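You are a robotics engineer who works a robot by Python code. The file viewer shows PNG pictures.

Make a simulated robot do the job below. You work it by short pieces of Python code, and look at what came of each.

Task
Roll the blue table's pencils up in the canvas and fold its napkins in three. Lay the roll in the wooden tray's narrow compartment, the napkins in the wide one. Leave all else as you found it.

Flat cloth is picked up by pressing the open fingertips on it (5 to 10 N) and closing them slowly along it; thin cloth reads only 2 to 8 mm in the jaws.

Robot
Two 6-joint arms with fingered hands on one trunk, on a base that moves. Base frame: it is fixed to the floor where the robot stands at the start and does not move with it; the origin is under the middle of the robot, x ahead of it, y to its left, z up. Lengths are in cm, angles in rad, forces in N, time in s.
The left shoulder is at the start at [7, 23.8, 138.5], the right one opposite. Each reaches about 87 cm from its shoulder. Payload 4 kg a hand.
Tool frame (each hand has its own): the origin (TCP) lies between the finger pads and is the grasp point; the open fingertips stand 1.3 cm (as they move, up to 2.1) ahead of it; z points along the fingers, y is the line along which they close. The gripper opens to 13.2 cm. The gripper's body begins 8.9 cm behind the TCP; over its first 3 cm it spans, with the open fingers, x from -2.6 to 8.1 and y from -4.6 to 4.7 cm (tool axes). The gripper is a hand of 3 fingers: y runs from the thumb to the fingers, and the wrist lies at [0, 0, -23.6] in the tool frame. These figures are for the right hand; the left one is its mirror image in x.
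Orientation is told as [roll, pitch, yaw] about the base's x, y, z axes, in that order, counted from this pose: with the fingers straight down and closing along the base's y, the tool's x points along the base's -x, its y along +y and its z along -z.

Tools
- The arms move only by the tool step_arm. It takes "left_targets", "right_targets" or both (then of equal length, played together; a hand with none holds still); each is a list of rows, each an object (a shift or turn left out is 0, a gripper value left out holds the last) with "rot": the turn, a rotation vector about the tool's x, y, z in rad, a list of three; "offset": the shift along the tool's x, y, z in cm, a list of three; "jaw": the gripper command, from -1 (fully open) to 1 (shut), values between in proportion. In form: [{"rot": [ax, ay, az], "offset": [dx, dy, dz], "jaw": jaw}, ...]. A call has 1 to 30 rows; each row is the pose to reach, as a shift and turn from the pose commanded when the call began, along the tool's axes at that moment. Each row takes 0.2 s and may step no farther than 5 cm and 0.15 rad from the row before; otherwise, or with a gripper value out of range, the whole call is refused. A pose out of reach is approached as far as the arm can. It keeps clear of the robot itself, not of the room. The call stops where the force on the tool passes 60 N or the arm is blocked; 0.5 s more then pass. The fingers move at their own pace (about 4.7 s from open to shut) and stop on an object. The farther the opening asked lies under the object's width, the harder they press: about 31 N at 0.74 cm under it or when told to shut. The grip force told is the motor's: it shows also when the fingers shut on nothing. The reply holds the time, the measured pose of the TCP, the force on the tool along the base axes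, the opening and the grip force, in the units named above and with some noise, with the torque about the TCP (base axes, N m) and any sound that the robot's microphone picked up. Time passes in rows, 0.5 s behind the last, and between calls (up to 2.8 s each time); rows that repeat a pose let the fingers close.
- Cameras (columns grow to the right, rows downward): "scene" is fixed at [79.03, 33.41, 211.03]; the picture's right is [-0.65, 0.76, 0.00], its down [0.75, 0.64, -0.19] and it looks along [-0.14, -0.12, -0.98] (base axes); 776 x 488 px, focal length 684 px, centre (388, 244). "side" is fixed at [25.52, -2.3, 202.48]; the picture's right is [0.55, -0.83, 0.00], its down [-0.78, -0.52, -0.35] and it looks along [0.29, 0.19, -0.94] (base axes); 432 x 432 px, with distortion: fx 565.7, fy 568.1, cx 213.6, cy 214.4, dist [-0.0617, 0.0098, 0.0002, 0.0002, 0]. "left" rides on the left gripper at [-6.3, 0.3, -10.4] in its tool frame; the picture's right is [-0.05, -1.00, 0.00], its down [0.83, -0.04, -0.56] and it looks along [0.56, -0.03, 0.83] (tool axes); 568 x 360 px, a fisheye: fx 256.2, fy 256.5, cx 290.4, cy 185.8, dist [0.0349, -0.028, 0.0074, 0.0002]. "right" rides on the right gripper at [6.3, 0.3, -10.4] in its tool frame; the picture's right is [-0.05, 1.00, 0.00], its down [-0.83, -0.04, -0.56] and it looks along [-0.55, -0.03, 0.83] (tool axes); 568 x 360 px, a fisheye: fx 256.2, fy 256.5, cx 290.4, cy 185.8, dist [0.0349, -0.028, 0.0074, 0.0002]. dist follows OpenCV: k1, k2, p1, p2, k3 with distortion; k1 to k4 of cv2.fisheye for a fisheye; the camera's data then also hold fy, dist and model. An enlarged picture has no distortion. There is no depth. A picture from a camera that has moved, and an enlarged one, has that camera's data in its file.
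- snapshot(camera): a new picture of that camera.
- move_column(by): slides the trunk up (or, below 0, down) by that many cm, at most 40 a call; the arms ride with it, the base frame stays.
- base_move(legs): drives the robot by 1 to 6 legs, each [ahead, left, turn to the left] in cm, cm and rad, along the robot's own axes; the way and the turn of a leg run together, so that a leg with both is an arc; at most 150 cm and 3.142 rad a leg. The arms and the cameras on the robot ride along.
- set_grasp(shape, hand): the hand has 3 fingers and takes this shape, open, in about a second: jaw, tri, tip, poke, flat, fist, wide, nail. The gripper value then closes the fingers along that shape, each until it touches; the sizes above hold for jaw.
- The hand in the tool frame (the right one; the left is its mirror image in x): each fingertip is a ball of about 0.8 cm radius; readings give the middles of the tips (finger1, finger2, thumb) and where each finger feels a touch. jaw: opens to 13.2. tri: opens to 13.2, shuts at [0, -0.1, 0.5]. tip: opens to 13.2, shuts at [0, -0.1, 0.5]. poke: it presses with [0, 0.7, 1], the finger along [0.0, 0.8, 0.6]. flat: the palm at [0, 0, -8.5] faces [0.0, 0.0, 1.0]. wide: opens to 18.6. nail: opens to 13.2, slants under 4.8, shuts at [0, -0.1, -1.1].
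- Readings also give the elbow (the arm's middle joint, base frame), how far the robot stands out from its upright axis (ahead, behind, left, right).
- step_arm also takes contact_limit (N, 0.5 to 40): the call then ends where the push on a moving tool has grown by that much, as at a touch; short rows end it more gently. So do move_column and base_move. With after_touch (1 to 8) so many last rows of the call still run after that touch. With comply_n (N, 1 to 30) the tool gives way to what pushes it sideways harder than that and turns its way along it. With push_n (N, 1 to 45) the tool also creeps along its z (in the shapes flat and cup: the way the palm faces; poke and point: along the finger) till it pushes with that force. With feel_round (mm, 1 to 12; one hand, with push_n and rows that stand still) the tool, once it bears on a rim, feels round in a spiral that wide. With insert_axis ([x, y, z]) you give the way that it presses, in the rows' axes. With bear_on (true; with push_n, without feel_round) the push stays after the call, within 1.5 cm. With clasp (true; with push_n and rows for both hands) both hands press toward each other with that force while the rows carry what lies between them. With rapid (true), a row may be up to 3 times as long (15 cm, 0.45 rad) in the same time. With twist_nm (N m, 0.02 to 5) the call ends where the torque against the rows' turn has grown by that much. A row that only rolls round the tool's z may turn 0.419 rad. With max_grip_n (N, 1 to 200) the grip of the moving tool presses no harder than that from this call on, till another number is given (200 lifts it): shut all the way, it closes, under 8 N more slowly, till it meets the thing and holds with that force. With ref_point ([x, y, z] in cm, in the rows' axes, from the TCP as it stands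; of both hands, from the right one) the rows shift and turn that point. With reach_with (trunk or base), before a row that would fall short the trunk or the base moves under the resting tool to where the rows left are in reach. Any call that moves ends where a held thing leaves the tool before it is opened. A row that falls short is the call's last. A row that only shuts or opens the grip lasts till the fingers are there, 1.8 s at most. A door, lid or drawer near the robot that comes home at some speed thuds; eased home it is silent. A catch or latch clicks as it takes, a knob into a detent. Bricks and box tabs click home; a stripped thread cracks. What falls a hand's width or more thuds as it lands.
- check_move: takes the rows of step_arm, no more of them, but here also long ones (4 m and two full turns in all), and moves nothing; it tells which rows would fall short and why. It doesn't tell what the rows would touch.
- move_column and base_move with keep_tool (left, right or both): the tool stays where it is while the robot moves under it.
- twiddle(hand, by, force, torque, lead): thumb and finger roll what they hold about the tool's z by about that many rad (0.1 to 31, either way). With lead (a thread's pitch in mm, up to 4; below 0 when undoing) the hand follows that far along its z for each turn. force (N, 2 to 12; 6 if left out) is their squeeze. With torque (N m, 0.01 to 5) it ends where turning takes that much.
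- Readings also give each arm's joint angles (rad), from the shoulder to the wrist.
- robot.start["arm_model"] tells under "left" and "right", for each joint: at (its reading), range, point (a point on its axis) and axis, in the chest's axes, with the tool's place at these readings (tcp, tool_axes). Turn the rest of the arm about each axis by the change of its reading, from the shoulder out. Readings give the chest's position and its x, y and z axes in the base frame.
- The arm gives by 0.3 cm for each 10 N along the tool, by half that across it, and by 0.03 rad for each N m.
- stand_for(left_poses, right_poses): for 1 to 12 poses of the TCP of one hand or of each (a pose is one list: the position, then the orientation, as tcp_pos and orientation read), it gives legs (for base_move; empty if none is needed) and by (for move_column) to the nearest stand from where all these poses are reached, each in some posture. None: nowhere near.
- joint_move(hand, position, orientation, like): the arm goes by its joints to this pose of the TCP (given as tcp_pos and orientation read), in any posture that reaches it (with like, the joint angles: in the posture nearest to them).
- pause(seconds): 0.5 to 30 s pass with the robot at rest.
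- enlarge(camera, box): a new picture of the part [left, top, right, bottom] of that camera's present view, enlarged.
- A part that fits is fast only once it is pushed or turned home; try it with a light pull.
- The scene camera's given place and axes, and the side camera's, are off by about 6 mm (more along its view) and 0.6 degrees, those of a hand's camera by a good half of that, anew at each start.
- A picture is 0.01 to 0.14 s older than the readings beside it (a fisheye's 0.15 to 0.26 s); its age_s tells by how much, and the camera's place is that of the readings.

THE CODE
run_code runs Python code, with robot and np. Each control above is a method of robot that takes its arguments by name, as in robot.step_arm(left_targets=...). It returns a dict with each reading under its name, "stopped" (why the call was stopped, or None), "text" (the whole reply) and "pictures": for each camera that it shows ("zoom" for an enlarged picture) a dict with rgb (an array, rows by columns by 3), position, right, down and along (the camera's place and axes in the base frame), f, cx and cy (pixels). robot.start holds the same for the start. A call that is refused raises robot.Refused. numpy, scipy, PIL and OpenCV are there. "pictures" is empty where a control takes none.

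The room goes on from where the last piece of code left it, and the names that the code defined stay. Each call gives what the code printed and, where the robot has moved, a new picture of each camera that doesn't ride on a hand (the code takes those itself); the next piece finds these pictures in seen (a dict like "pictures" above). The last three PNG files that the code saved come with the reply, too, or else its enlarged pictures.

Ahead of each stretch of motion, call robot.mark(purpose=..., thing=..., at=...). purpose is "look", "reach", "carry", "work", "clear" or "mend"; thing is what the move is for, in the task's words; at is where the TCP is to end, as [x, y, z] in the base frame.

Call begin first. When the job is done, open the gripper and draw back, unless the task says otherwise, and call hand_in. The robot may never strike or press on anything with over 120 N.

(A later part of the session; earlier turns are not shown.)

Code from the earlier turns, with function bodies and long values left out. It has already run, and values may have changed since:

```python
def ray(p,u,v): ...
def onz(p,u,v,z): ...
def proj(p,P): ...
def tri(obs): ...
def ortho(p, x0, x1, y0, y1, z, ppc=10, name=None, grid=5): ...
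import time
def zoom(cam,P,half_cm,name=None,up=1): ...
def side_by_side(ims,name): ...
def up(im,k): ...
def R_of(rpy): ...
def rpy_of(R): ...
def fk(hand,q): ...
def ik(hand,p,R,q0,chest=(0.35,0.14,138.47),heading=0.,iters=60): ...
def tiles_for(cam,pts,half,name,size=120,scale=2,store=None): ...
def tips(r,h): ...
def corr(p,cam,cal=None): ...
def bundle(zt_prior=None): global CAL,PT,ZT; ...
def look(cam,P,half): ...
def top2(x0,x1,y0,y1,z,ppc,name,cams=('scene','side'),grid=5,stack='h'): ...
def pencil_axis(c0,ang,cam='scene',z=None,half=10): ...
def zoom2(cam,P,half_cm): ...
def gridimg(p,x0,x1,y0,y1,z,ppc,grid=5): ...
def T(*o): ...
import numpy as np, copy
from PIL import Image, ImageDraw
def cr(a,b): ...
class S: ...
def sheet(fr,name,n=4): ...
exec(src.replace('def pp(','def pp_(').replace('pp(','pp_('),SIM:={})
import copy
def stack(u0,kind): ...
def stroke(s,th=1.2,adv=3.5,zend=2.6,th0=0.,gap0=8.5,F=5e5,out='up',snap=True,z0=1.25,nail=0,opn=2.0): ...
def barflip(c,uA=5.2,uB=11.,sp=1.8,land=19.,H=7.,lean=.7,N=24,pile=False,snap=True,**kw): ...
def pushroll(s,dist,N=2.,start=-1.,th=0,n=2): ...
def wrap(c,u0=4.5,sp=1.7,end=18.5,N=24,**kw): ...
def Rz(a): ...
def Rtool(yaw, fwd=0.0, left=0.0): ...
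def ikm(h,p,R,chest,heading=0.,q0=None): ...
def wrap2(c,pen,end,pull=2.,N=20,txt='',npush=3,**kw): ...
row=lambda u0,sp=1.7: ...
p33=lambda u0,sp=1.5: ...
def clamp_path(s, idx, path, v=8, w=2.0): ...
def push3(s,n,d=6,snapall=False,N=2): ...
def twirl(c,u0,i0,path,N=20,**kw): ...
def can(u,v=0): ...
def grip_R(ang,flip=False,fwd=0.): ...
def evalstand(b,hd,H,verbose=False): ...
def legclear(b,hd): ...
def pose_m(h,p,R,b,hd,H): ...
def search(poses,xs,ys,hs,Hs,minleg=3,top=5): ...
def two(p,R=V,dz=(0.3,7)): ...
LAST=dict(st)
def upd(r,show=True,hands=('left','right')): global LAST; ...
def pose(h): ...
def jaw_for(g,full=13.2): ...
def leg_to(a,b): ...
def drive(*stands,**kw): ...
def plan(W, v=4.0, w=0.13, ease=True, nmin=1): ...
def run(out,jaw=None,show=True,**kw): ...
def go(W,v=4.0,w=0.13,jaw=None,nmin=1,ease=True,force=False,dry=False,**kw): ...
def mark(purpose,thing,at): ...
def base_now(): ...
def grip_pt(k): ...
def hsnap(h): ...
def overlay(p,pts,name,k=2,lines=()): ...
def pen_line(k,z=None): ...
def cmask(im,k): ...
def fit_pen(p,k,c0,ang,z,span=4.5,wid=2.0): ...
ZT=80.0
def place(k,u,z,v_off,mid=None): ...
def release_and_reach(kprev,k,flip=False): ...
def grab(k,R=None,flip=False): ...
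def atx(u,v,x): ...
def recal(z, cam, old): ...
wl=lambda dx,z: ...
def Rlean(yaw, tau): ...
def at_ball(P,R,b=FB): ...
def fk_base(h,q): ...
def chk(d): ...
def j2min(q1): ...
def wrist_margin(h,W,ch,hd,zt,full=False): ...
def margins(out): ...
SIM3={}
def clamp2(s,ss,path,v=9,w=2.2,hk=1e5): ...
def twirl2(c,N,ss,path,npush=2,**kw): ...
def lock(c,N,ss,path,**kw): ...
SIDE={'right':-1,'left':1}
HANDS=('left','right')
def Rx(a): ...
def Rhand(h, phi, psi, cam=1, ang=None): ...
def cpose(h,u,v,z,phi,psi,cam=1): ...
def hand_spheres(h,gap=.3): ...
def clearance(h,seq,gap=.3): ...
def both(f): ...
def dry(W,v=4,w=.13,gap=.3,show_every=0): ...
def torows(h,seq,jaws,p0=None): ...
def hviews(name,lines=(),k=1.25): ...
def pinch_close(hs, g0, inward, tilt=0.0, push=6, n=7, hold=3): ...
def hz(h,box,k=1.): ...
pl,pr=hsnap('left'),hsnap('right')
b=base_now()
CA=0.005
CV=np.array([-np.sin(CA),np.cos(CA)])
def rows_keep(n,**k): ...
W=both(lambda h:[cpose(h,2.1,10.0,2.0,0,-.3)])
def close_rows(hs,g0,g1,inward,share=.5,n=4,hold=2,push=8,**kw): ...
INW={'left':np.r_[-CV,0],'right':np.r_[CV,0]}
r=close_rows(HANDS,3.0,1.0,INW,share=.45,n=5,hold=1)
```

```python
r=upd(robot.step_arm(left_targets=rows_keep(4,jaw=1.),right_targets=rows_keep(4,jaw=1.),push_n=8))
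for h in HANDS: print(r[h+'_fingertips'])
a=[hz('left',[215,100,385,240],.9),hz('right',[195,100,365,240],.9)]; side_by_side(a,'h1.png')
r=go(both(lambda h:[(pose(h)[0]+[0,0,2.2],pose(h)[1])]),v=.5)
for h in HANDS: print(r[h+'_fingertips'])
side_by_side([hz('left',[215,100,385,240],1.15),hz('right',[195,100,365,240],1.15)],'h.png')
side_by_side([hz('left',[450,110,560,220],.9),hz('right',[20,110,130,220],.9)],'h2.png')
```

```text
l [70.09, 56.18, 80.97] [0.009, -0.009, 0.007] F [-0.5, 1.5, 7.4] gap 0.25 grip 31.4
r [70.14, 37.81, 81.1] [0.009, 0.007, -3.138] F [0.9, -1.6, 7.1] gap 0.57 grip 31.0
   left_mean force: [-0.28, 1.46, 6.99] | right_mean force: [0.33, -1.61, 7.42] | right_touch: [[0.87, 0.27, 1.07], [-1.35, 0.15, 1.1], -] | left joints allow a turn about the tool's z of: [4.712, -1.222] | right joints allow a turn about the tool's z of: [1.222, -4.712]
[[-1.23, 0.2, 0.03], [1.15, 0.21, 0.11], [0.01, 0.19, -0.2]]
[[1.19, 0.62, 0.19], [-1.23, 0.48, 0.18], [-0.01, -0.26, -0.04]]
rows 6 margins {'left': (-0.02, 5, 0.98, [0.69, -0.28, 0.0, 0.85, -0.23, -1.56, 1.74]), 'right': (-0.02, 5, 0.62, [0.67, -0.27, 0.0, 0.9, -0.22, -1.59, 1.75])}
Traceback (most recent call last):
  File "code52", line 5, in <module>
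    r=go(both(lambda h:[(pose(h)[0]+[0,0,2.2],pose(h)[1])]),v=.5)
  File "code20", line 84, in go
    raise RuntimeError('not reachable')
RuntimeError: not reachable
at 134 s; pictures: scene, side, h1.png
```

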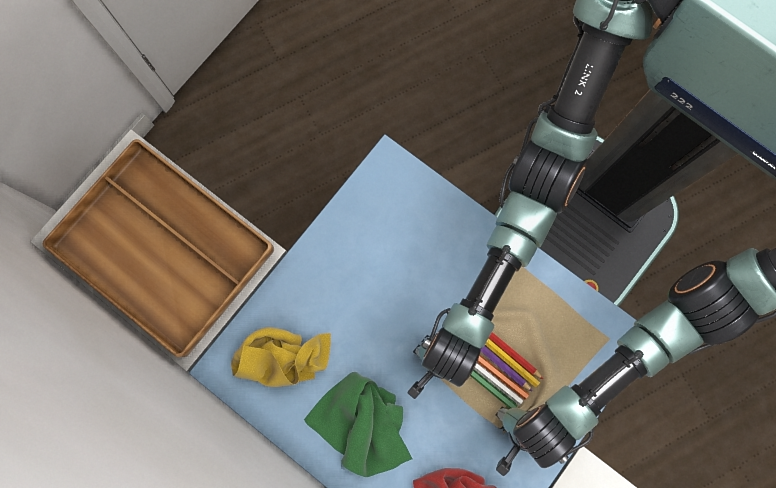

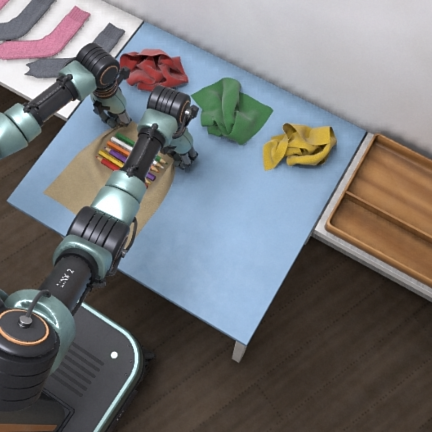

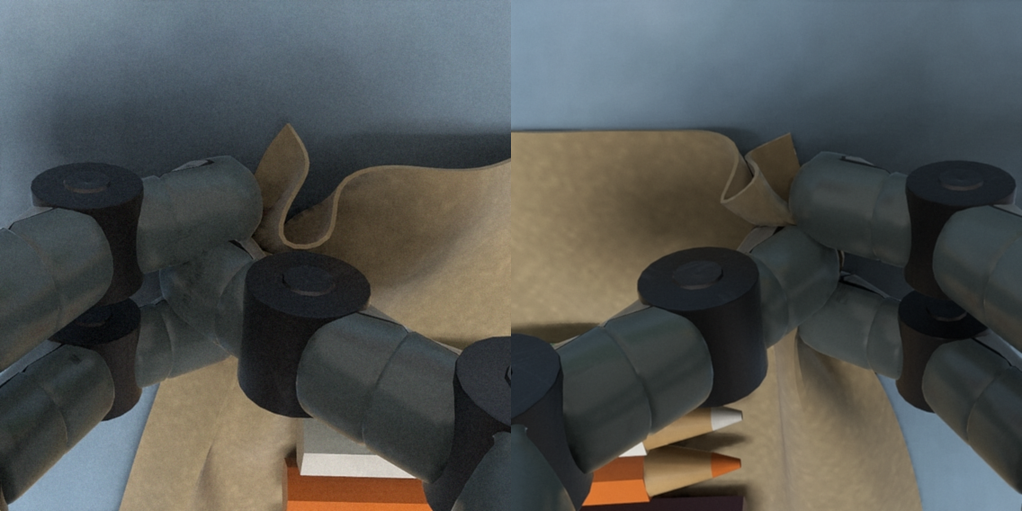

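```python
PINCH=np.array([0,0,.8])
mark('work','canvas',[*can(14,-9),ZT+4])
W=both(lambda h:[cpose(h,2.1,9.15,1.3,0,5),cpose(h,2.4,9.15,2.6,6,14)])
r=go(W,v=.5,w=.06,force=True)
for h in HANDS: print(r[h+'_fingertips'])
side_by_side([hz('left',[215,100,385,240],1.15),hz('right',[195,100,365,240],1.15)],'h.png')
hviews('h2.png')
```

```text
STOPPED: stopped in row 6 (left hand): the held thing left the tool; the commanded pose is now the measured one
l [69.68, 56.33, 82.79] [-0.206, -0.016, -0.078] F [-0.1, -0.4, 0.2] gap 0.0 grip 30.9
r [69.74, 37.86, 82.66] [-0.215, 0.016, -3.056] F [0.0, 0.6, -0.6] gap 0.47 grip 31.1
   left joints allow a turn about the tool's z of: [4.538, -1.396] | right joints allow a turn about the tool's z of: [1.396, -4.538] | stopped in row 6 (left hand): the held thing left the tool; the commanded pose is now the measured one
[[-1.15, 0.0, 0.17], [1.16, 0.01, 0.2], [0.01, 0.19, -0.2]]
[[1.22, 0.46, 0.3], [-1.23, 0.48, 0.18], [-0.01, -0.26, -0.04]]
at 136 s; pictures: scene, side, h.png, h2.png
```

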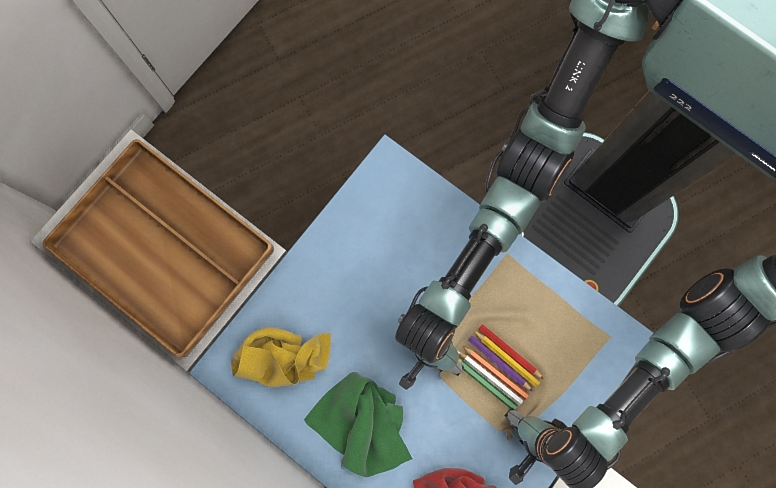

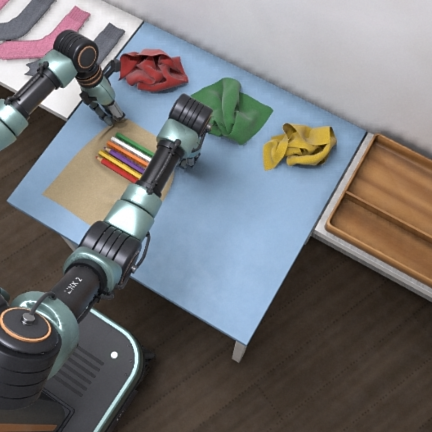

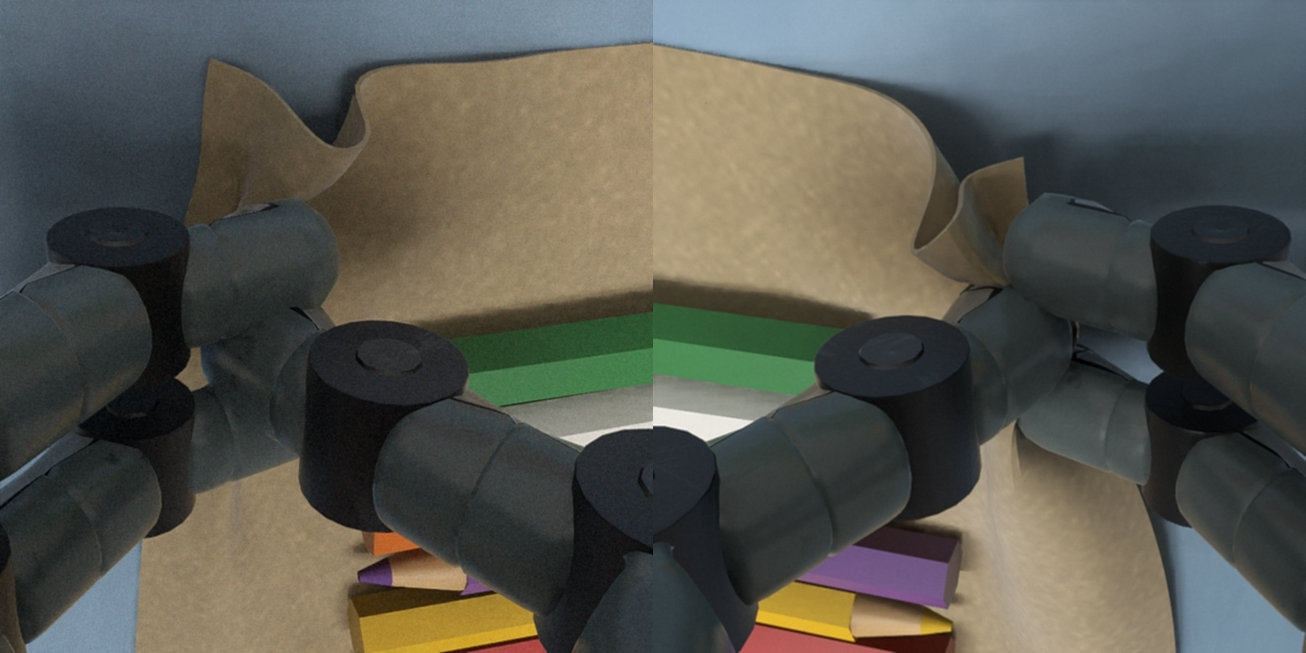

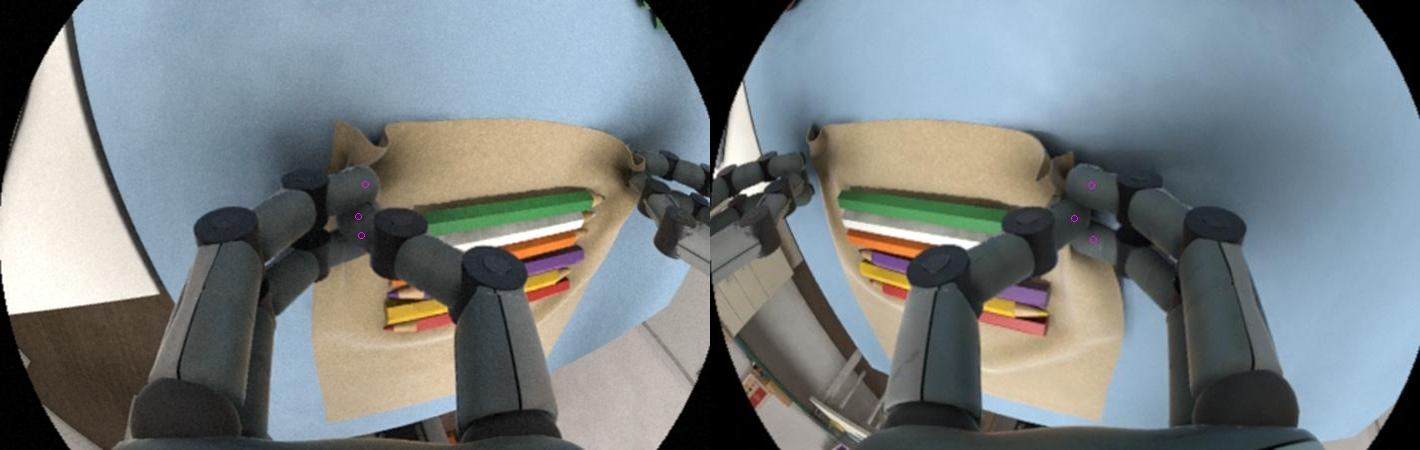

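```python
def hzoom(h,box): return corr(robot.enlarge(camera=h,box=box)['pictures']['zoom'],h)
ZL=hzoom('left',[235,70,345,180]); ZR=hzoom('right',[45,65,135,155]); ZD=look('side',[71,56,81],6); ZS=look('scene',[71,56,81],6)
Image.fromarray(np.vstack([np.hstack([ZL['rgb'][:,:568][:360],ZR['rgb'][:360,:568]]),np.zeros((0,1136,3),np.uint8)]) if ZL['rgb'].shape[0]==360 else np.hstack([ZL['rgb'],ZR['rgb']])).save('h.png')
side_by_side([ZD['rgb'],ZS['rgb']],'a.png'); print(ZL['rgb'].shape,ZR['rgb'].shape)
```

```text
(568, 568, 3) (568, 568, 3)
at 140 s; pictures: h.png, a.png
```

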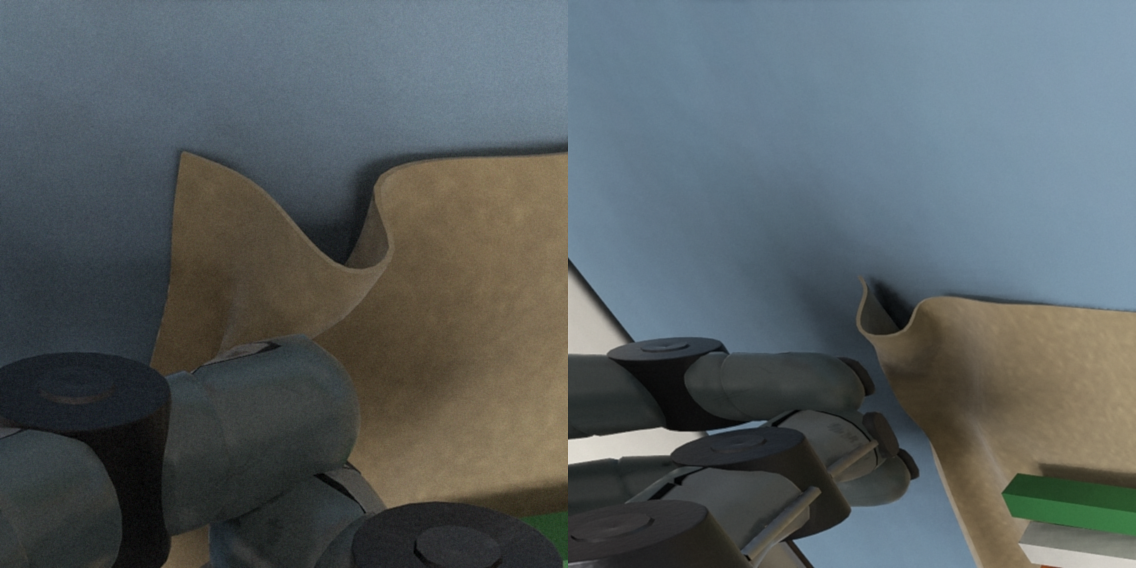

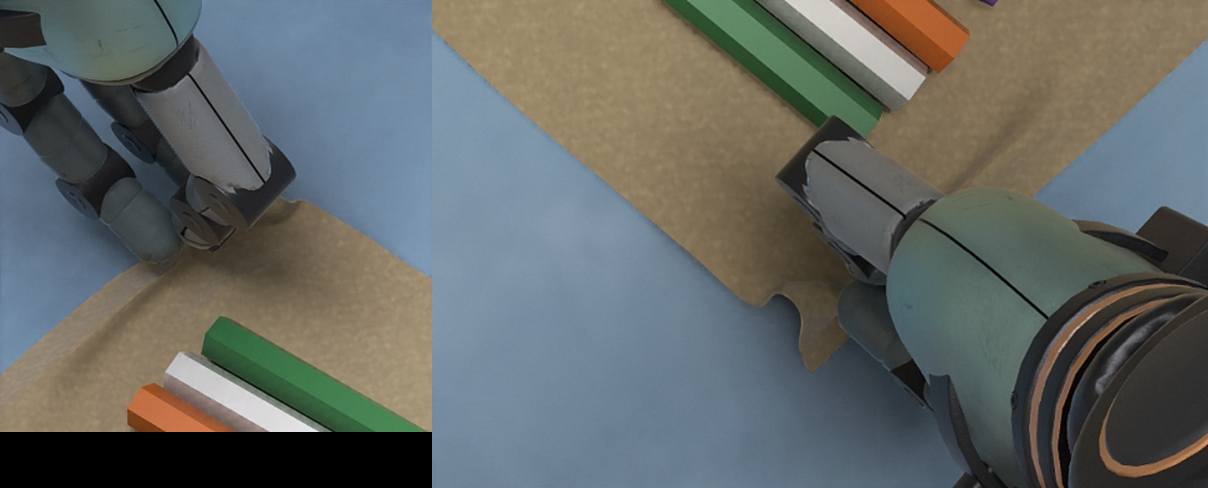

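```python
for n,o in dict(corner=[(ZL,182,152),(ZR,294,277),(ZS,380,372)],top=[(ZL,355,268),(ZR,312,336),(ZS,346,293)],foot=[(ZL,385,172),(ZR,362,298),(ZS,325,305)]).items():
    P,e=tri(o); print(n,P.round(2),e)
print('side edge',onz(ZL,170,280,80.1).round(2),onz(ZL,155,355,80.1).round(2),onz(ZD,0,375,80.1).round(2),onz(ZD,130,265,80.1).round(2))
print('green end',onz(ZD,222,320,81.2).round(2))
```

```text
corner [72.91 56.84 80.38] [0.07, 0.11, 0.05]
top [71.98 55.1  81.62] [0.26, 0.13, 0.3]
foot [72.59 54.76 80.57] [0.06, 0.14, 0.08]
side edge [71.41 57.07 80.1 ] [70.55 57.31 80.1 ] [63.34 58.87 80.1 ] [68.21 57.91 80.1 ]
green end [67.84 54.12 81.2 ]
at 140 s; pictures: none, as the robot has not moved
```

```python
mark('mend','canvas',[71.1,56.1,81.4])
RL=Rhand('left',0,0)
r=go({'left':[([70.6,56.2,83.4],Rhand('left',0,5)),([71.1,56.15,82.9],RL)]},v=.3,w=.04,nmin=7,jaw=jaw_for(3.1),force=True)
r=go({'left':[([71.1,56.15,81.75],RL)]},v=.45,force=True,show=False)
r=upd(robot.step_arm(left_targets=rows_keep(3),push_n=4),hands=('left',))
a=[hz('left',[215,100,385,240],.75)]
r=close_rows(('left',),3.1,1.5,INW,share=.2,n=4,hold=1,push=4)
a.append(hz('left',[215,100,385,240],.75)); a.append(hz('right',[45,65,135,155],.75)); side_by_side(a,'h.png')
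```

```text
l [71.08, 56.14, 82.88] [-0.005, 0.0, 0.005] F [0.0, -0.5, -0.1] gap 3.06 grip 0.2
   left joints allow a turn about the tool's z of: [4.712, -1.222]
l [71.17, 56.1, 81.42] [0.005, -0.002, 0.005] F [-0.2, -0.4, 4.4] gap 3.1 grip 0.0
   left_mean force: [-0.05, -0.27, 1.6] | left_touch: [-, [1.48, 2.32, 1.57], -] | right_mean force: [-0.08, 0.81, -0.58] | left joints allow a turn about the tool's z of: [4.712, -1.222]
l [71.25, 55.84, 81.39] [0.007, -0.002, 0.005] F [-0.4, 0.4, 7.4] gap 1.5 grip 0.0
   left joints allow a turn about the tool's z of: [4.712, -1.222]
left torque [0.0, 0.01, 0.0] [[-1.23, 1.47, 0.5], [1.18, 1.36, 0.52], [0.02, -1.64, 0.39]]
at 147 s; pictures: scene, side, h.png
```

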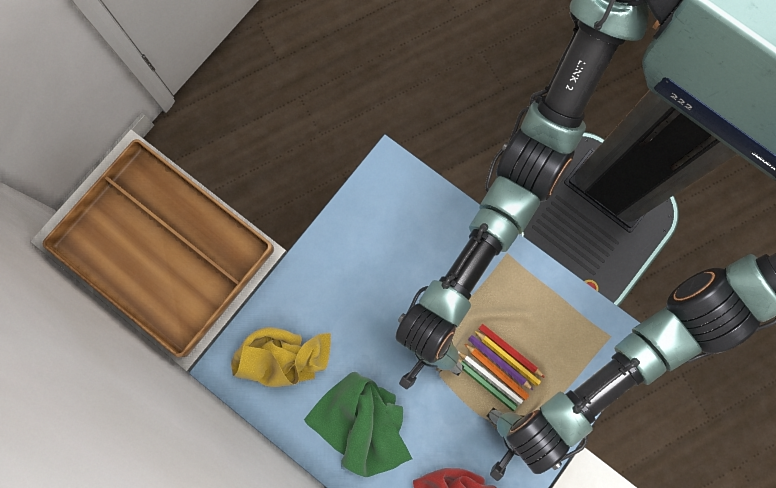

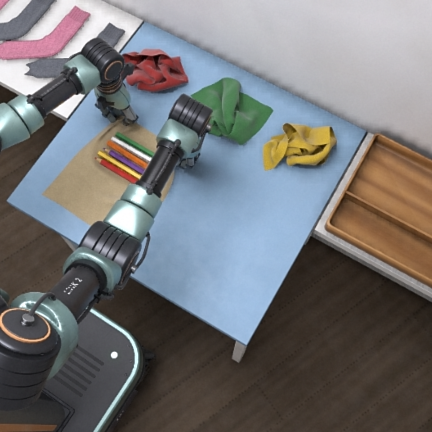

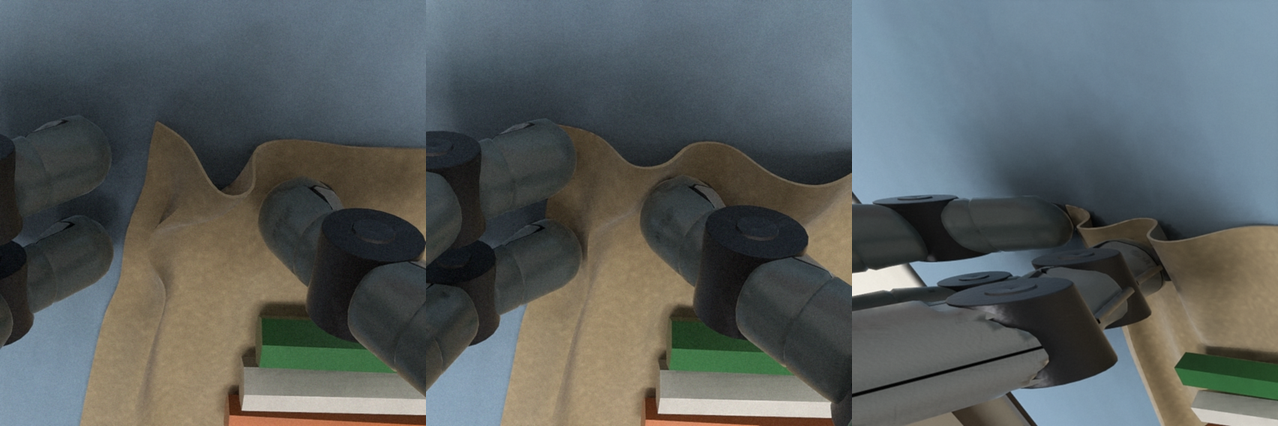

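```python
r=close_rows(('left',),1.5,0,INW,share=.1,n=3,hold=3,push=6)
a=[hz('left',[215,100,385,240],.9),hz('right',[45,65,135,155],.9)]; side_by_side(a,'h.png')
```

```text
l [71.23, 55.75, 81.13] [0.01, -0.004, 0.005] F [-0.2, 1.0, 5.2] gap 0.21 grip 31.1
   left_mean force: [-0.37, 0.99, 5.61] | left_touch: [[-0.96, 0.29, 1.16], -, -] | right_mean force: [-0.09, 0.76, -0.3] | left joints allow a turn about the tool's z of: [4.712, -1.222]
left torque [0.01, -0.05, 0.0] [[-1.23, 0.53, 0.31], [1.19, -0.23, 0.07], [-0.03, -0.23, 0.04]]
at 152 s; pictures: scene, side, h.png
```

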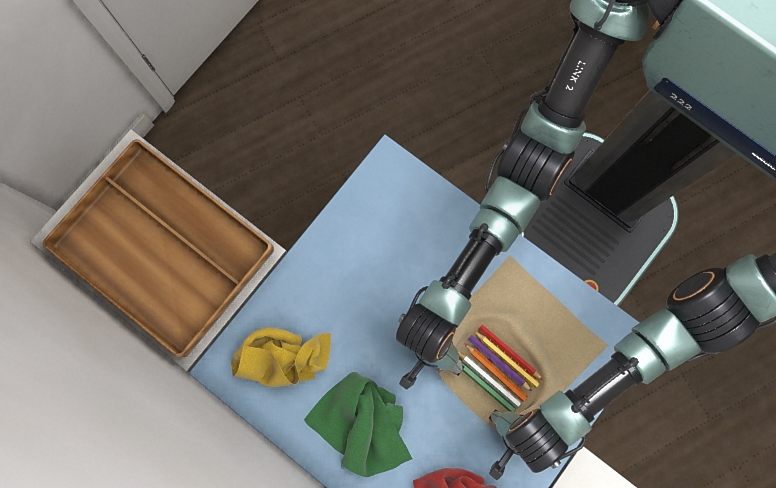

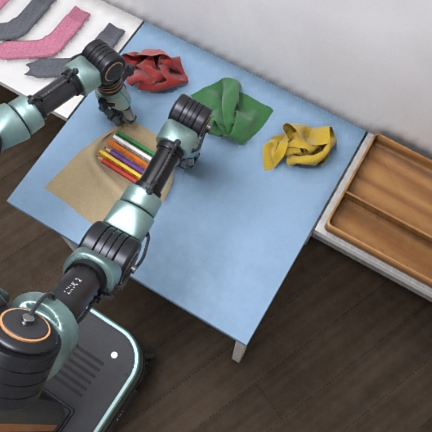

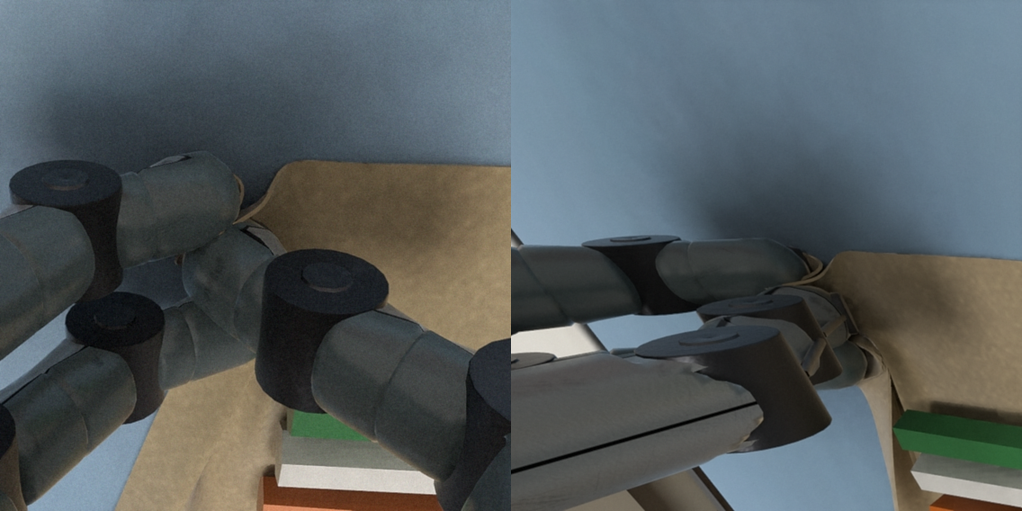

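```python
mark('work','canvas',[*can(14,9),ZT+4])
def ppose(h,P,phi,psi,cam=1):
    R=Rhand(h,phi,psi,cam); return (np.array(P,float)-R@PINCH,R)
r=go({'left':[ppose('left',[71.2,55.65,81.0],0,3),ppose('left',[70.9,55.55,82.3],5,12)]},v=.35,w=.05,force=True)
print(r['left_fingertips'])
a=[hz('left',[215,100,385,240],.9),hz('right',[45,65,135,155],.9)]; side_by_side(a,'h.png')
```

```text
l [70.82, 55.71, 82.85] [-0.215, -0.01, -0.082] F [-0.2, -0.4, 0.2] gap 0.15 grip 31.4
   left joints allow a turn about the tool's z of: [4.538, -1.396]
[[-1.23, 0.53, 0.31], [1.21, -0.35, -0.02], [-0.03, -0.23, 0.04]]
at 154 s; pictures: scene, side, h.png
```

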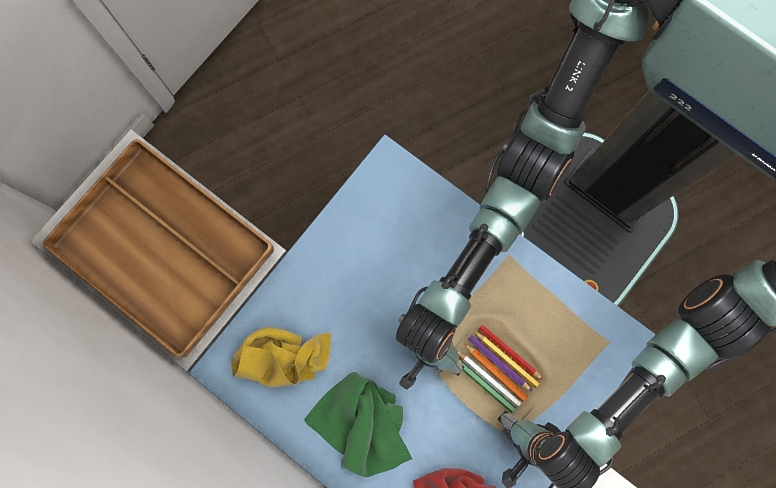

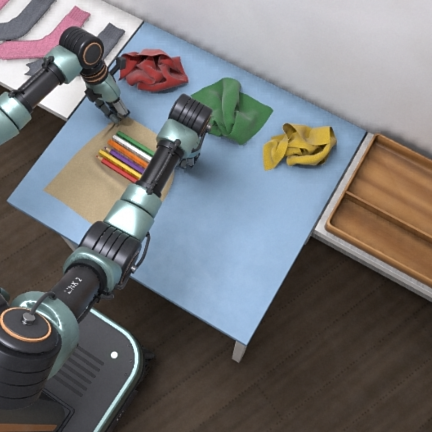

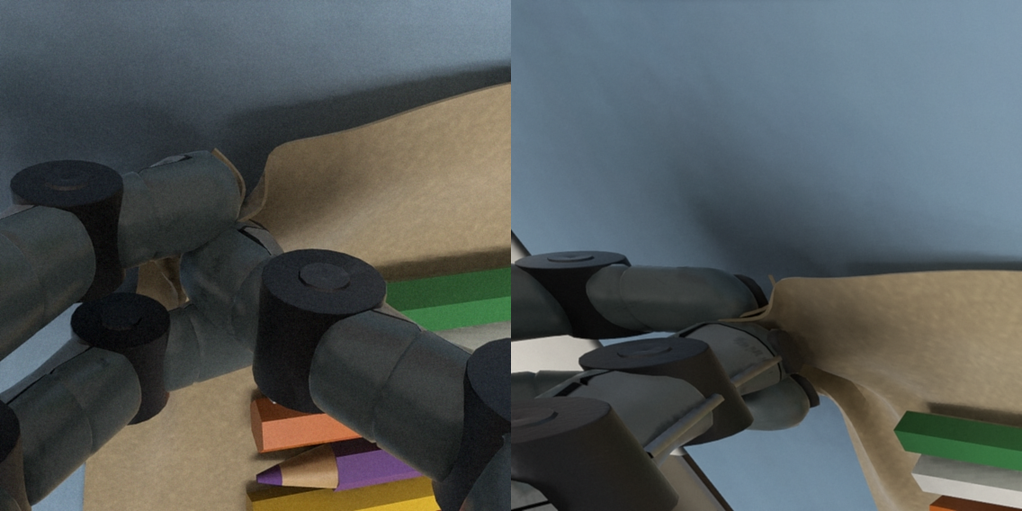

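```python
CO=np.array([72.15,46.8])
def fpose(h,u,z,phi,psi,v=8.75):
    if h=='left': u=u-.8*np.cos(np.radians(phi)); z=z+.8*np.sin(np.radians(phi))
    return cpose(h,u,v,z,phi,psi)
W=both(lambda h:[fpose(h,3.2,3.4,30,33),fpose(h,5.3,5.5,85,50,8.85),fpose(h,8.3,6.4,145,56,8.9)])
r=go(W,v=.6,w=.11)
hviews('h.png'); top2(41,76,29,65,ZT+2,17,'a.png');
```

```text
l [63.14, 56.28, 87.28] [0.885, -0.492, -2.766] F [-1.6, -0.5, 0.3] gap 0.0 grip 31.1
r [63.9, 37.2, 86.8] [0.885, 0.494, -0.363] F [0.0, 1.3, -0.5] gap 0.15 grip 31.1
   left joints allow a turn about the tool's z of: [1.92, -3.84] | right joints allow a turn about the tool's z of: [3.84, -1.92]
at 163 s; pictures: scene, side, h.png, a.png
```

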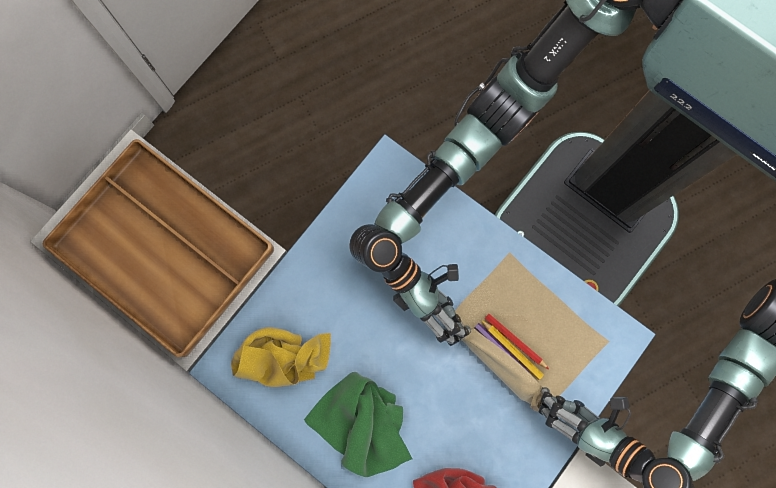

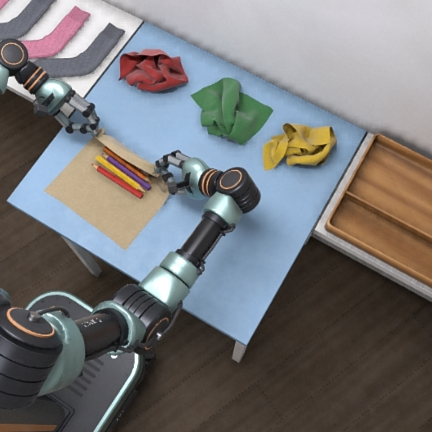

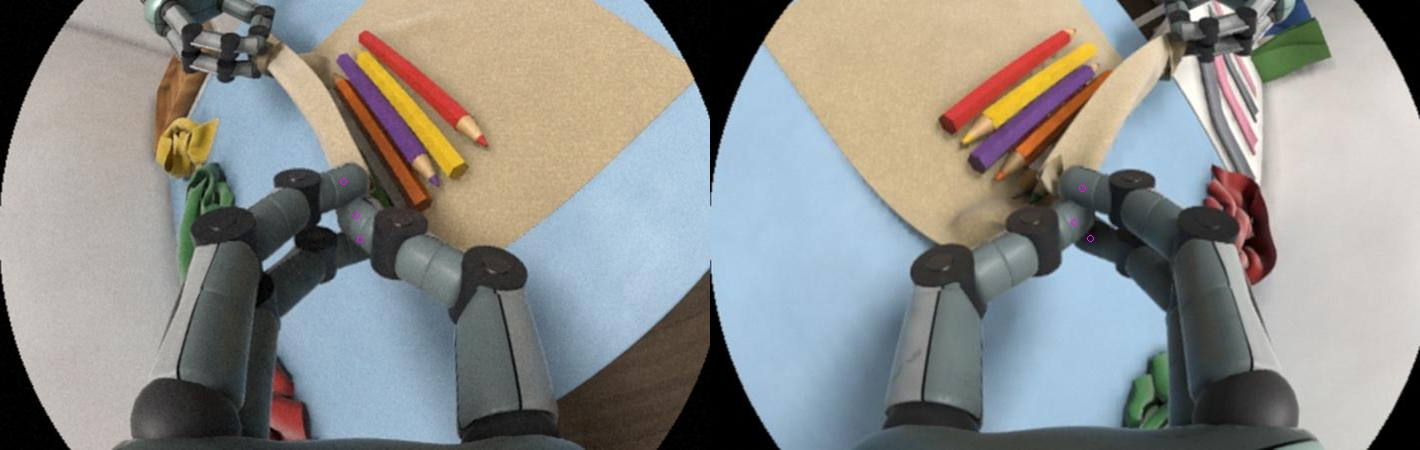

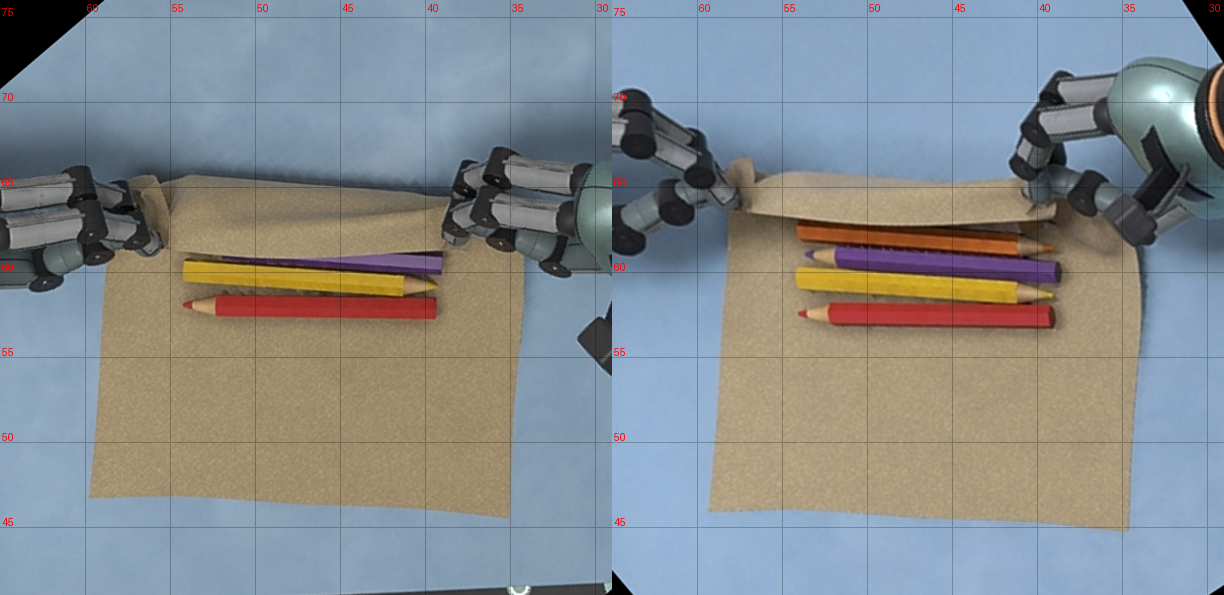

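```python
ZL=hzoom('left',[230,10,410,190]); ZR=hzoom('right',[160,10,340,190]); side_by_side([up(ZL['rgb'],1.2),up(ZR['rgb'],1.2)],'h.png')
ZD=look('side',[61,47,82],13); ZS=look('scene',[61,47,82],12); side_by_side([up(ZD['rgb'],1.5),up(ZS['rgb'][:,130:650],1.3)],'a.png')
for h in HANDS: print(LAST[h+'_fingertips'])
```

```text
[[-1.15, 0.58, 0.53], [1.27, -0.21, 0.08], [-0.01, 0.03, -0.12]]
[[1.22, 0.24, 0.34], [-1.2, 0.52, 0.35], [-0.09, -0.14, -0.04]]
at 166 s; pictures: h.png, a.png
```

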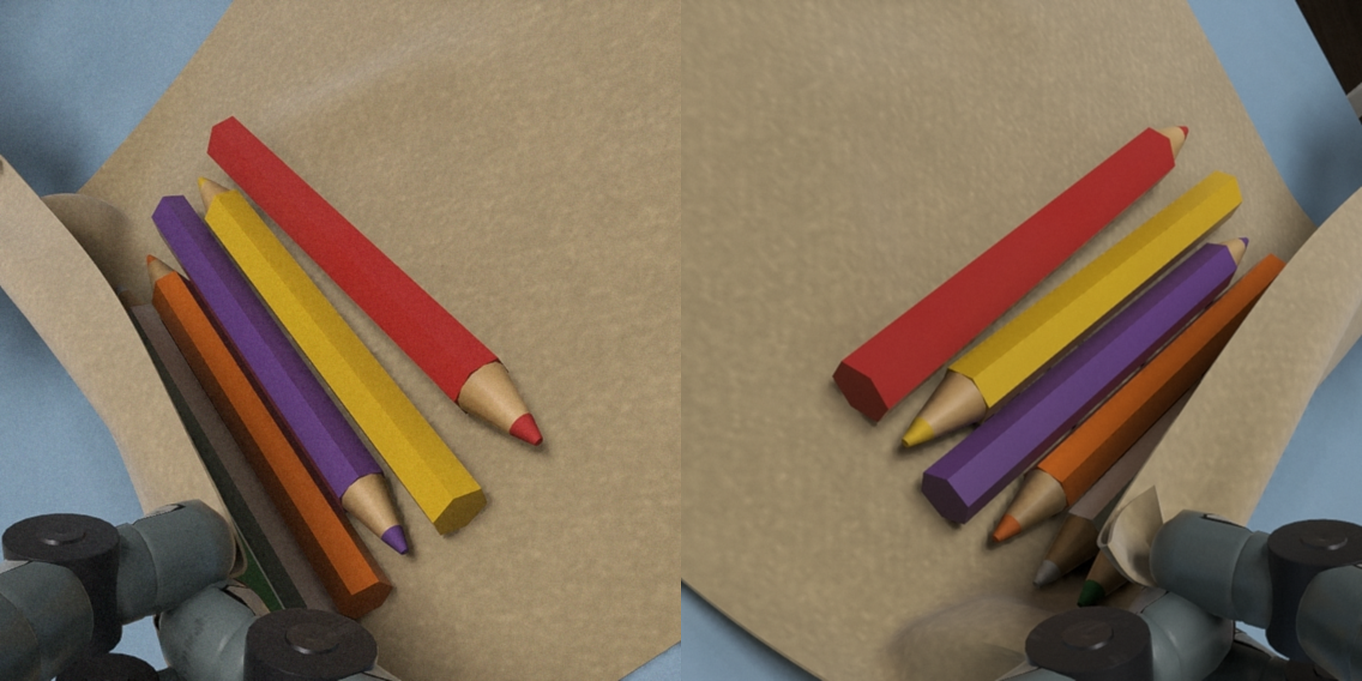

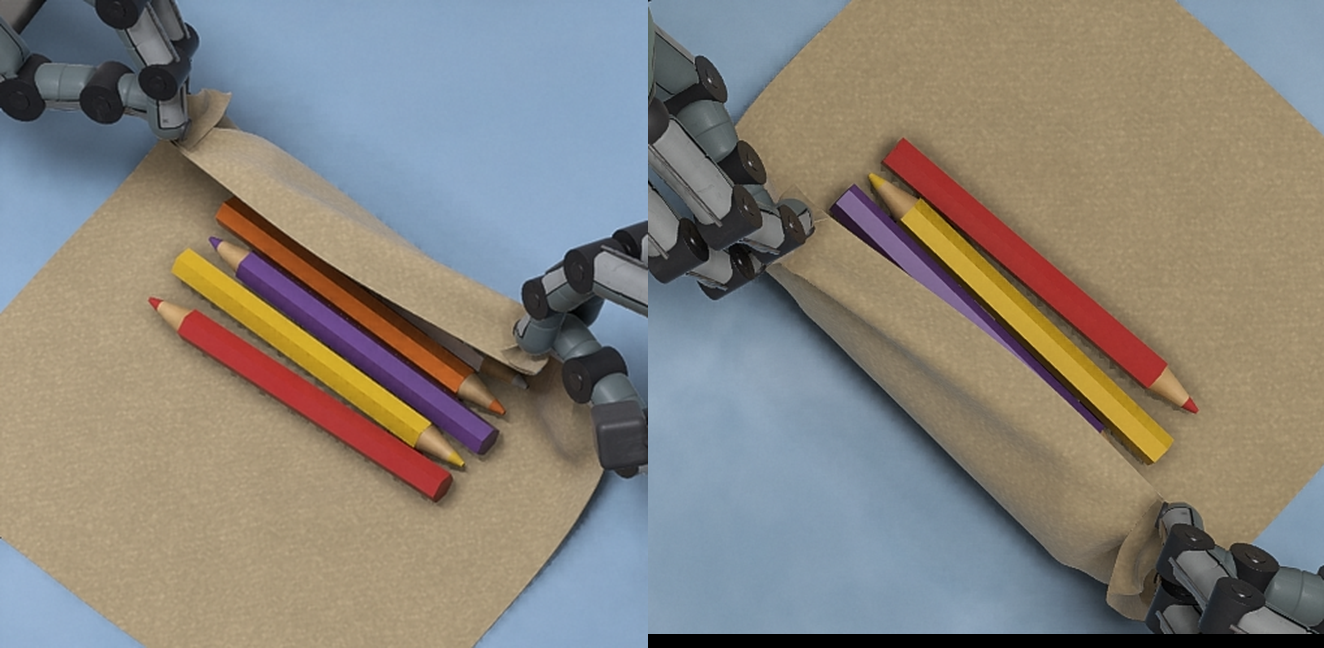

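```python
def ony(p,u,v,y):
    o,d=ray(p,u,v); return o+d*(y-o[1])/d[1]
def R_(u,v): return ((u-681.6)/1.2,v/1.2)
for n,y,V6 in(('red',39.1,[(833,378),(848,362),(873,378),(888,408),(876,423),(850,408)]),('pur',38.8,[(921,480),(935,470),(959,487),(969,513),(957,525),(932,508)])):
    P=np.array([ony(ZR,*R_(u,v),y) for u,v in V6])[:,[0,2]]; c=P.mean(0); print(n,c.round(2),np.degrees(np.arctan2(*(P-c).T[::-1])).round(0),np.linalg.norm(P-c,axis=1).round(2))
for n,y,V6 in(('yel',54.2,[(434,520),(447,499),(474,488),(487,497),(472,521),(446,534)]),('ora',54.2,[(335,612),(350,592),(380,582),(392,592),(376,612)])):
    P=np.array([ony(ZL,u/1.2,v/1.2,y) for u,v in V6])[:,[0,2]]; c=P.mean(0); print(n,c.round(2),np.degrees(np.arctan2(*(P-c).T[::-1])).round(0),np.linalg.norm(P-c,axis=1).round(2))
for n,(u,v) in dict(yel=(903,447),ora=(993,541),whi=(1037,584),grn=(1081,604)).items(): print(n,'tip',ony(ZR,*R_(u,v),38.9).round(2))
for n,(u,v) in dict(red=(542,442),pur=(407,553)).items(): print(n,'tip',ony(ZL,u/1.2,v/1.2,54.2).round(2))
```

```text
red [57.45 81.27] [-146.  137.   91.   34.  -37.  -89.] [0.68 0.71 0.74 0.64 0.7  0.77]
pur [59.98 81.24] [-159.  138.   92.   26.  -39.  -89.] [0.62 0.76 0.73 0.59 0.8  0.77]
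yel [59.84 80.23] [  47.   93.  154. -142.  -86.  -29.] [0.72 0.79 0.63 0.73 0.79 0.72]
ora [62.79 80.36] [  44.   90.  168. -121.  -72.] [0.9  0.79 0.54 0.79 0.9 ]
yel tip [58.69 38.9  81.3 ]
ora tip [61.33 38.9  81.22]
whi tip [62.71 38.9  81.28]
grn tip [63.58 38.9  82.08]
red tip [57.67 54.2  79.82]
pur tip [61.31 54.2  80.55]
at 166 s; pictures: none, as the robot has not moved
```

```python
def mk(c,N,Rh,us=(4.85,6.25,7.65,9.35,10.9,12.35),**kw):
    rr=.65-Rh*.93
    s=SIM3['S']([(u,.2+Rh*.866+rr) for u in us],c=c,N=N,L=27.6,**kw); s.R=Rh; s.r[s.N:s.N+36]=rr; s.pI=15.; s.ox=-3; s.wait(.1); return s
def snap(s,txt=''):
    k=12;im=Image.new('RGB',(330,110),'white');d=ImageDraw.Draw(im);f=lambda P:[((p[0]+s.ox)*k,104-p[1]*k) for p in P]
    d.line([(0,104),(330,104)],fill='blue')
    for o in(0,3):
        P=f(s.fp[o:o+3]);d.line(P,fill='gray',width=19)
        for q in P:d.ellipse([q[0]-9.6,q[1]-9.6,q[0]+9.6,q[1]+9.6],fill='gray')
    for j,q in enumerate(f(s.p)): d.ellipse([q[0]-7.6,q[1]-7.6,q[0]+7.6,q[1]+7.6],fill=['green','white','orange','purple','gold','red'][j],outline='black')
    d.line(f(s.x),fill='saddlebrown',width=2);q=f(s.x[:1])[0];d.ellipse([q[0]-2,q[1]-2,q[0]+2,q[1]+2],fill='magenta')
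    w=s.wind();d.text((200,2),txt+'\n%.2f-%.2f'%(w.min(),w.max()),fill='black');s.frames.append(np.array(im))
SIM3['S'].snap=snap
P1=[(3.2,3.4,30),(5.3,5.5,85),(8.3,6.0,145)]
FR=[];ST={};t0=time.time()
for Rh,mpp,mpc in((.05,.4,.6),(.2,.4,.6),(.4,.3,.4),(.62,.2,.3)):
    s=mk(1.3,20,Rh,mu_pp=mpp,mu_pc=mpc,mu_t=.6); clamp2(s,(.8,2.4),P1,v=4,w=1.2); s.wait(.3); s.snap('R%.2f'%Rh); print(Rh,s.p.round(1).tolist(),s.x[-1]); ST[Rh]=copy.deepcopy(s)
    clamp2(s,(.8,2.4),[(12,4.5,190)],v=4,w=1.2); s.snap(); clamp2(s,(.8,2.4),[(16,3.2,210)],v=4,w=1.2); s.snap(); clamp2(s,(.8,2.4),[(19.5,2.5,230)],v=4,w=1.2); s.snap(); FR+=s.frames
SIM['sheet'](FR,'sim.png');print(time.time()-t0)
```

```text
0.05 [[8.0, 3.4], [7.7, 2.2], [8.4, 1.1], [9.7, 0.8], [11.0, 0.8], [12.4, 0.8]] [27.6  0.1]
0.2 [[7.9, 3.3], [7.7, 2.0], [8.6, 1.0], [9.8, 0.9], [11.2, 0.8], [12.5, 0.8]] [27.6  0.1]
0.4 [[7.8, 3.2], [7.9, 1.9], [8.7, 0.9], [10.0, 0.8], [11.4, 0.8], [12.7, 0.8]] [27.6  0.1]
0.62 [[9.5, 2.1], [7.9, 1.8], [8.7, 0.9], [10.1, 0.8], [11.5, 0.8], [12.8, 0.8]] [27.597  0.1  ]
18.658442497253418
at 166 s; pictures: sim.png
```

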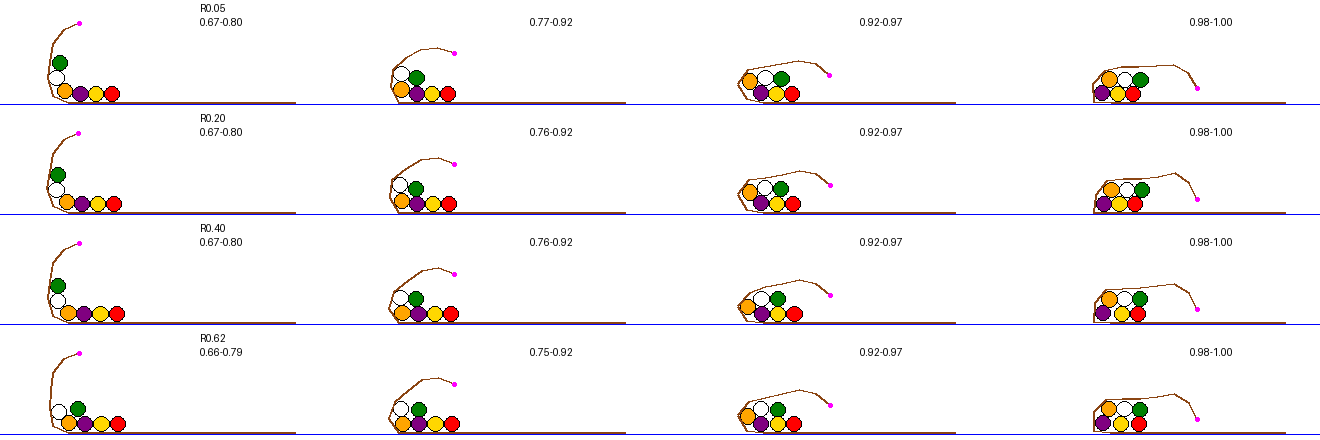

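```python
FR=[];ST={};t0=time.time()
for Rh,mpp,mpc in((.05,.05,.6),(.05,.15,.6),(.05,.4,.15),(.62,.1,.12),(.62,.3,.15),(.05,.3,.3)):
    s=mk(1.3,20,Rh,us=(5.5,6.9,8.3,10.0,11.55,13.0),mu_pp=mpp,mu_pc=mpc,mu_t=.6); clamp2(s,(.8,2.4),[(4,3.4,30),(6.2,5.5,85),(9.2,6.2,145)],v=4,w=1.2); s.wait(.5); s.snap('R%.2f pp%.2f pc%.2f'%(Rh,mpp,mpc)); print(Rh,mpp,mpc,s.p.round(1).tolist(),s.x[-1]); ST[Rh,mpp,mpc]=copy.deepcopy(s)
    clamp2(s,(.8,2.4),[(13,4.5,190)],v=4,w=1.2); s.snap(); clamp2(s,(.8,2.4),[(17,3.2,210)],v=4,w=1.2); s.snap(); clamp2(s,(.8,2.4),[(20.5,2.5,230)],v=4,w=1.2); s.snap(); FR+=s.frames
SIM['sheet'](FR,'sim.png');print(time.time()-t0)
```

```text
0.05 0.05 0.6 [[9.7, 2.0], [8.3, 1.9], [9.1, 0.8], [10.4, 0.8], [11.7, 0.8], [13.0, 0.8]] [27.602  0.1  ]
0.05 0.15 0.6 [[9.7, 2.0], [8.3, 1.9], [9.0, 0.9], [10.4, 0.8], [11.7, 0.9], [13.0, 0.8]] [27.6  0.1]
0.05 0.4 0.15 [[8.3, 1.5], [9.5, 0.9], [10.8, 0.8], [12.1, 0.8], [13.4, 0.8], [14.7, 0.8]] [27.6  0.1]
0.62 0.1 0.12 [[8.2, 1.7], [9.1, 0.9], [10.5, 0.8], [11.9, 0.8], [13.2, 0.8], [14.6, 0.8]] [27.6  0.1]
0.62 0.3 0.15 [[8.3, 2.0], [8.9, 0.9], [10.2, 0.8], [11.6, 0.8], [13.0, 0.8], [14.4, 0.8]] [27.6  0.1]
0.05 0.3 0.3 [[8.5, 2.6], [8.3, 1.3], [9.5, 0.8], [10.8, 0.8], [12.1, 0.8], [13.5, 0.8]] [27.6  0.1]
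42.65657448768616
at 166 s; pictures: sim.png
```

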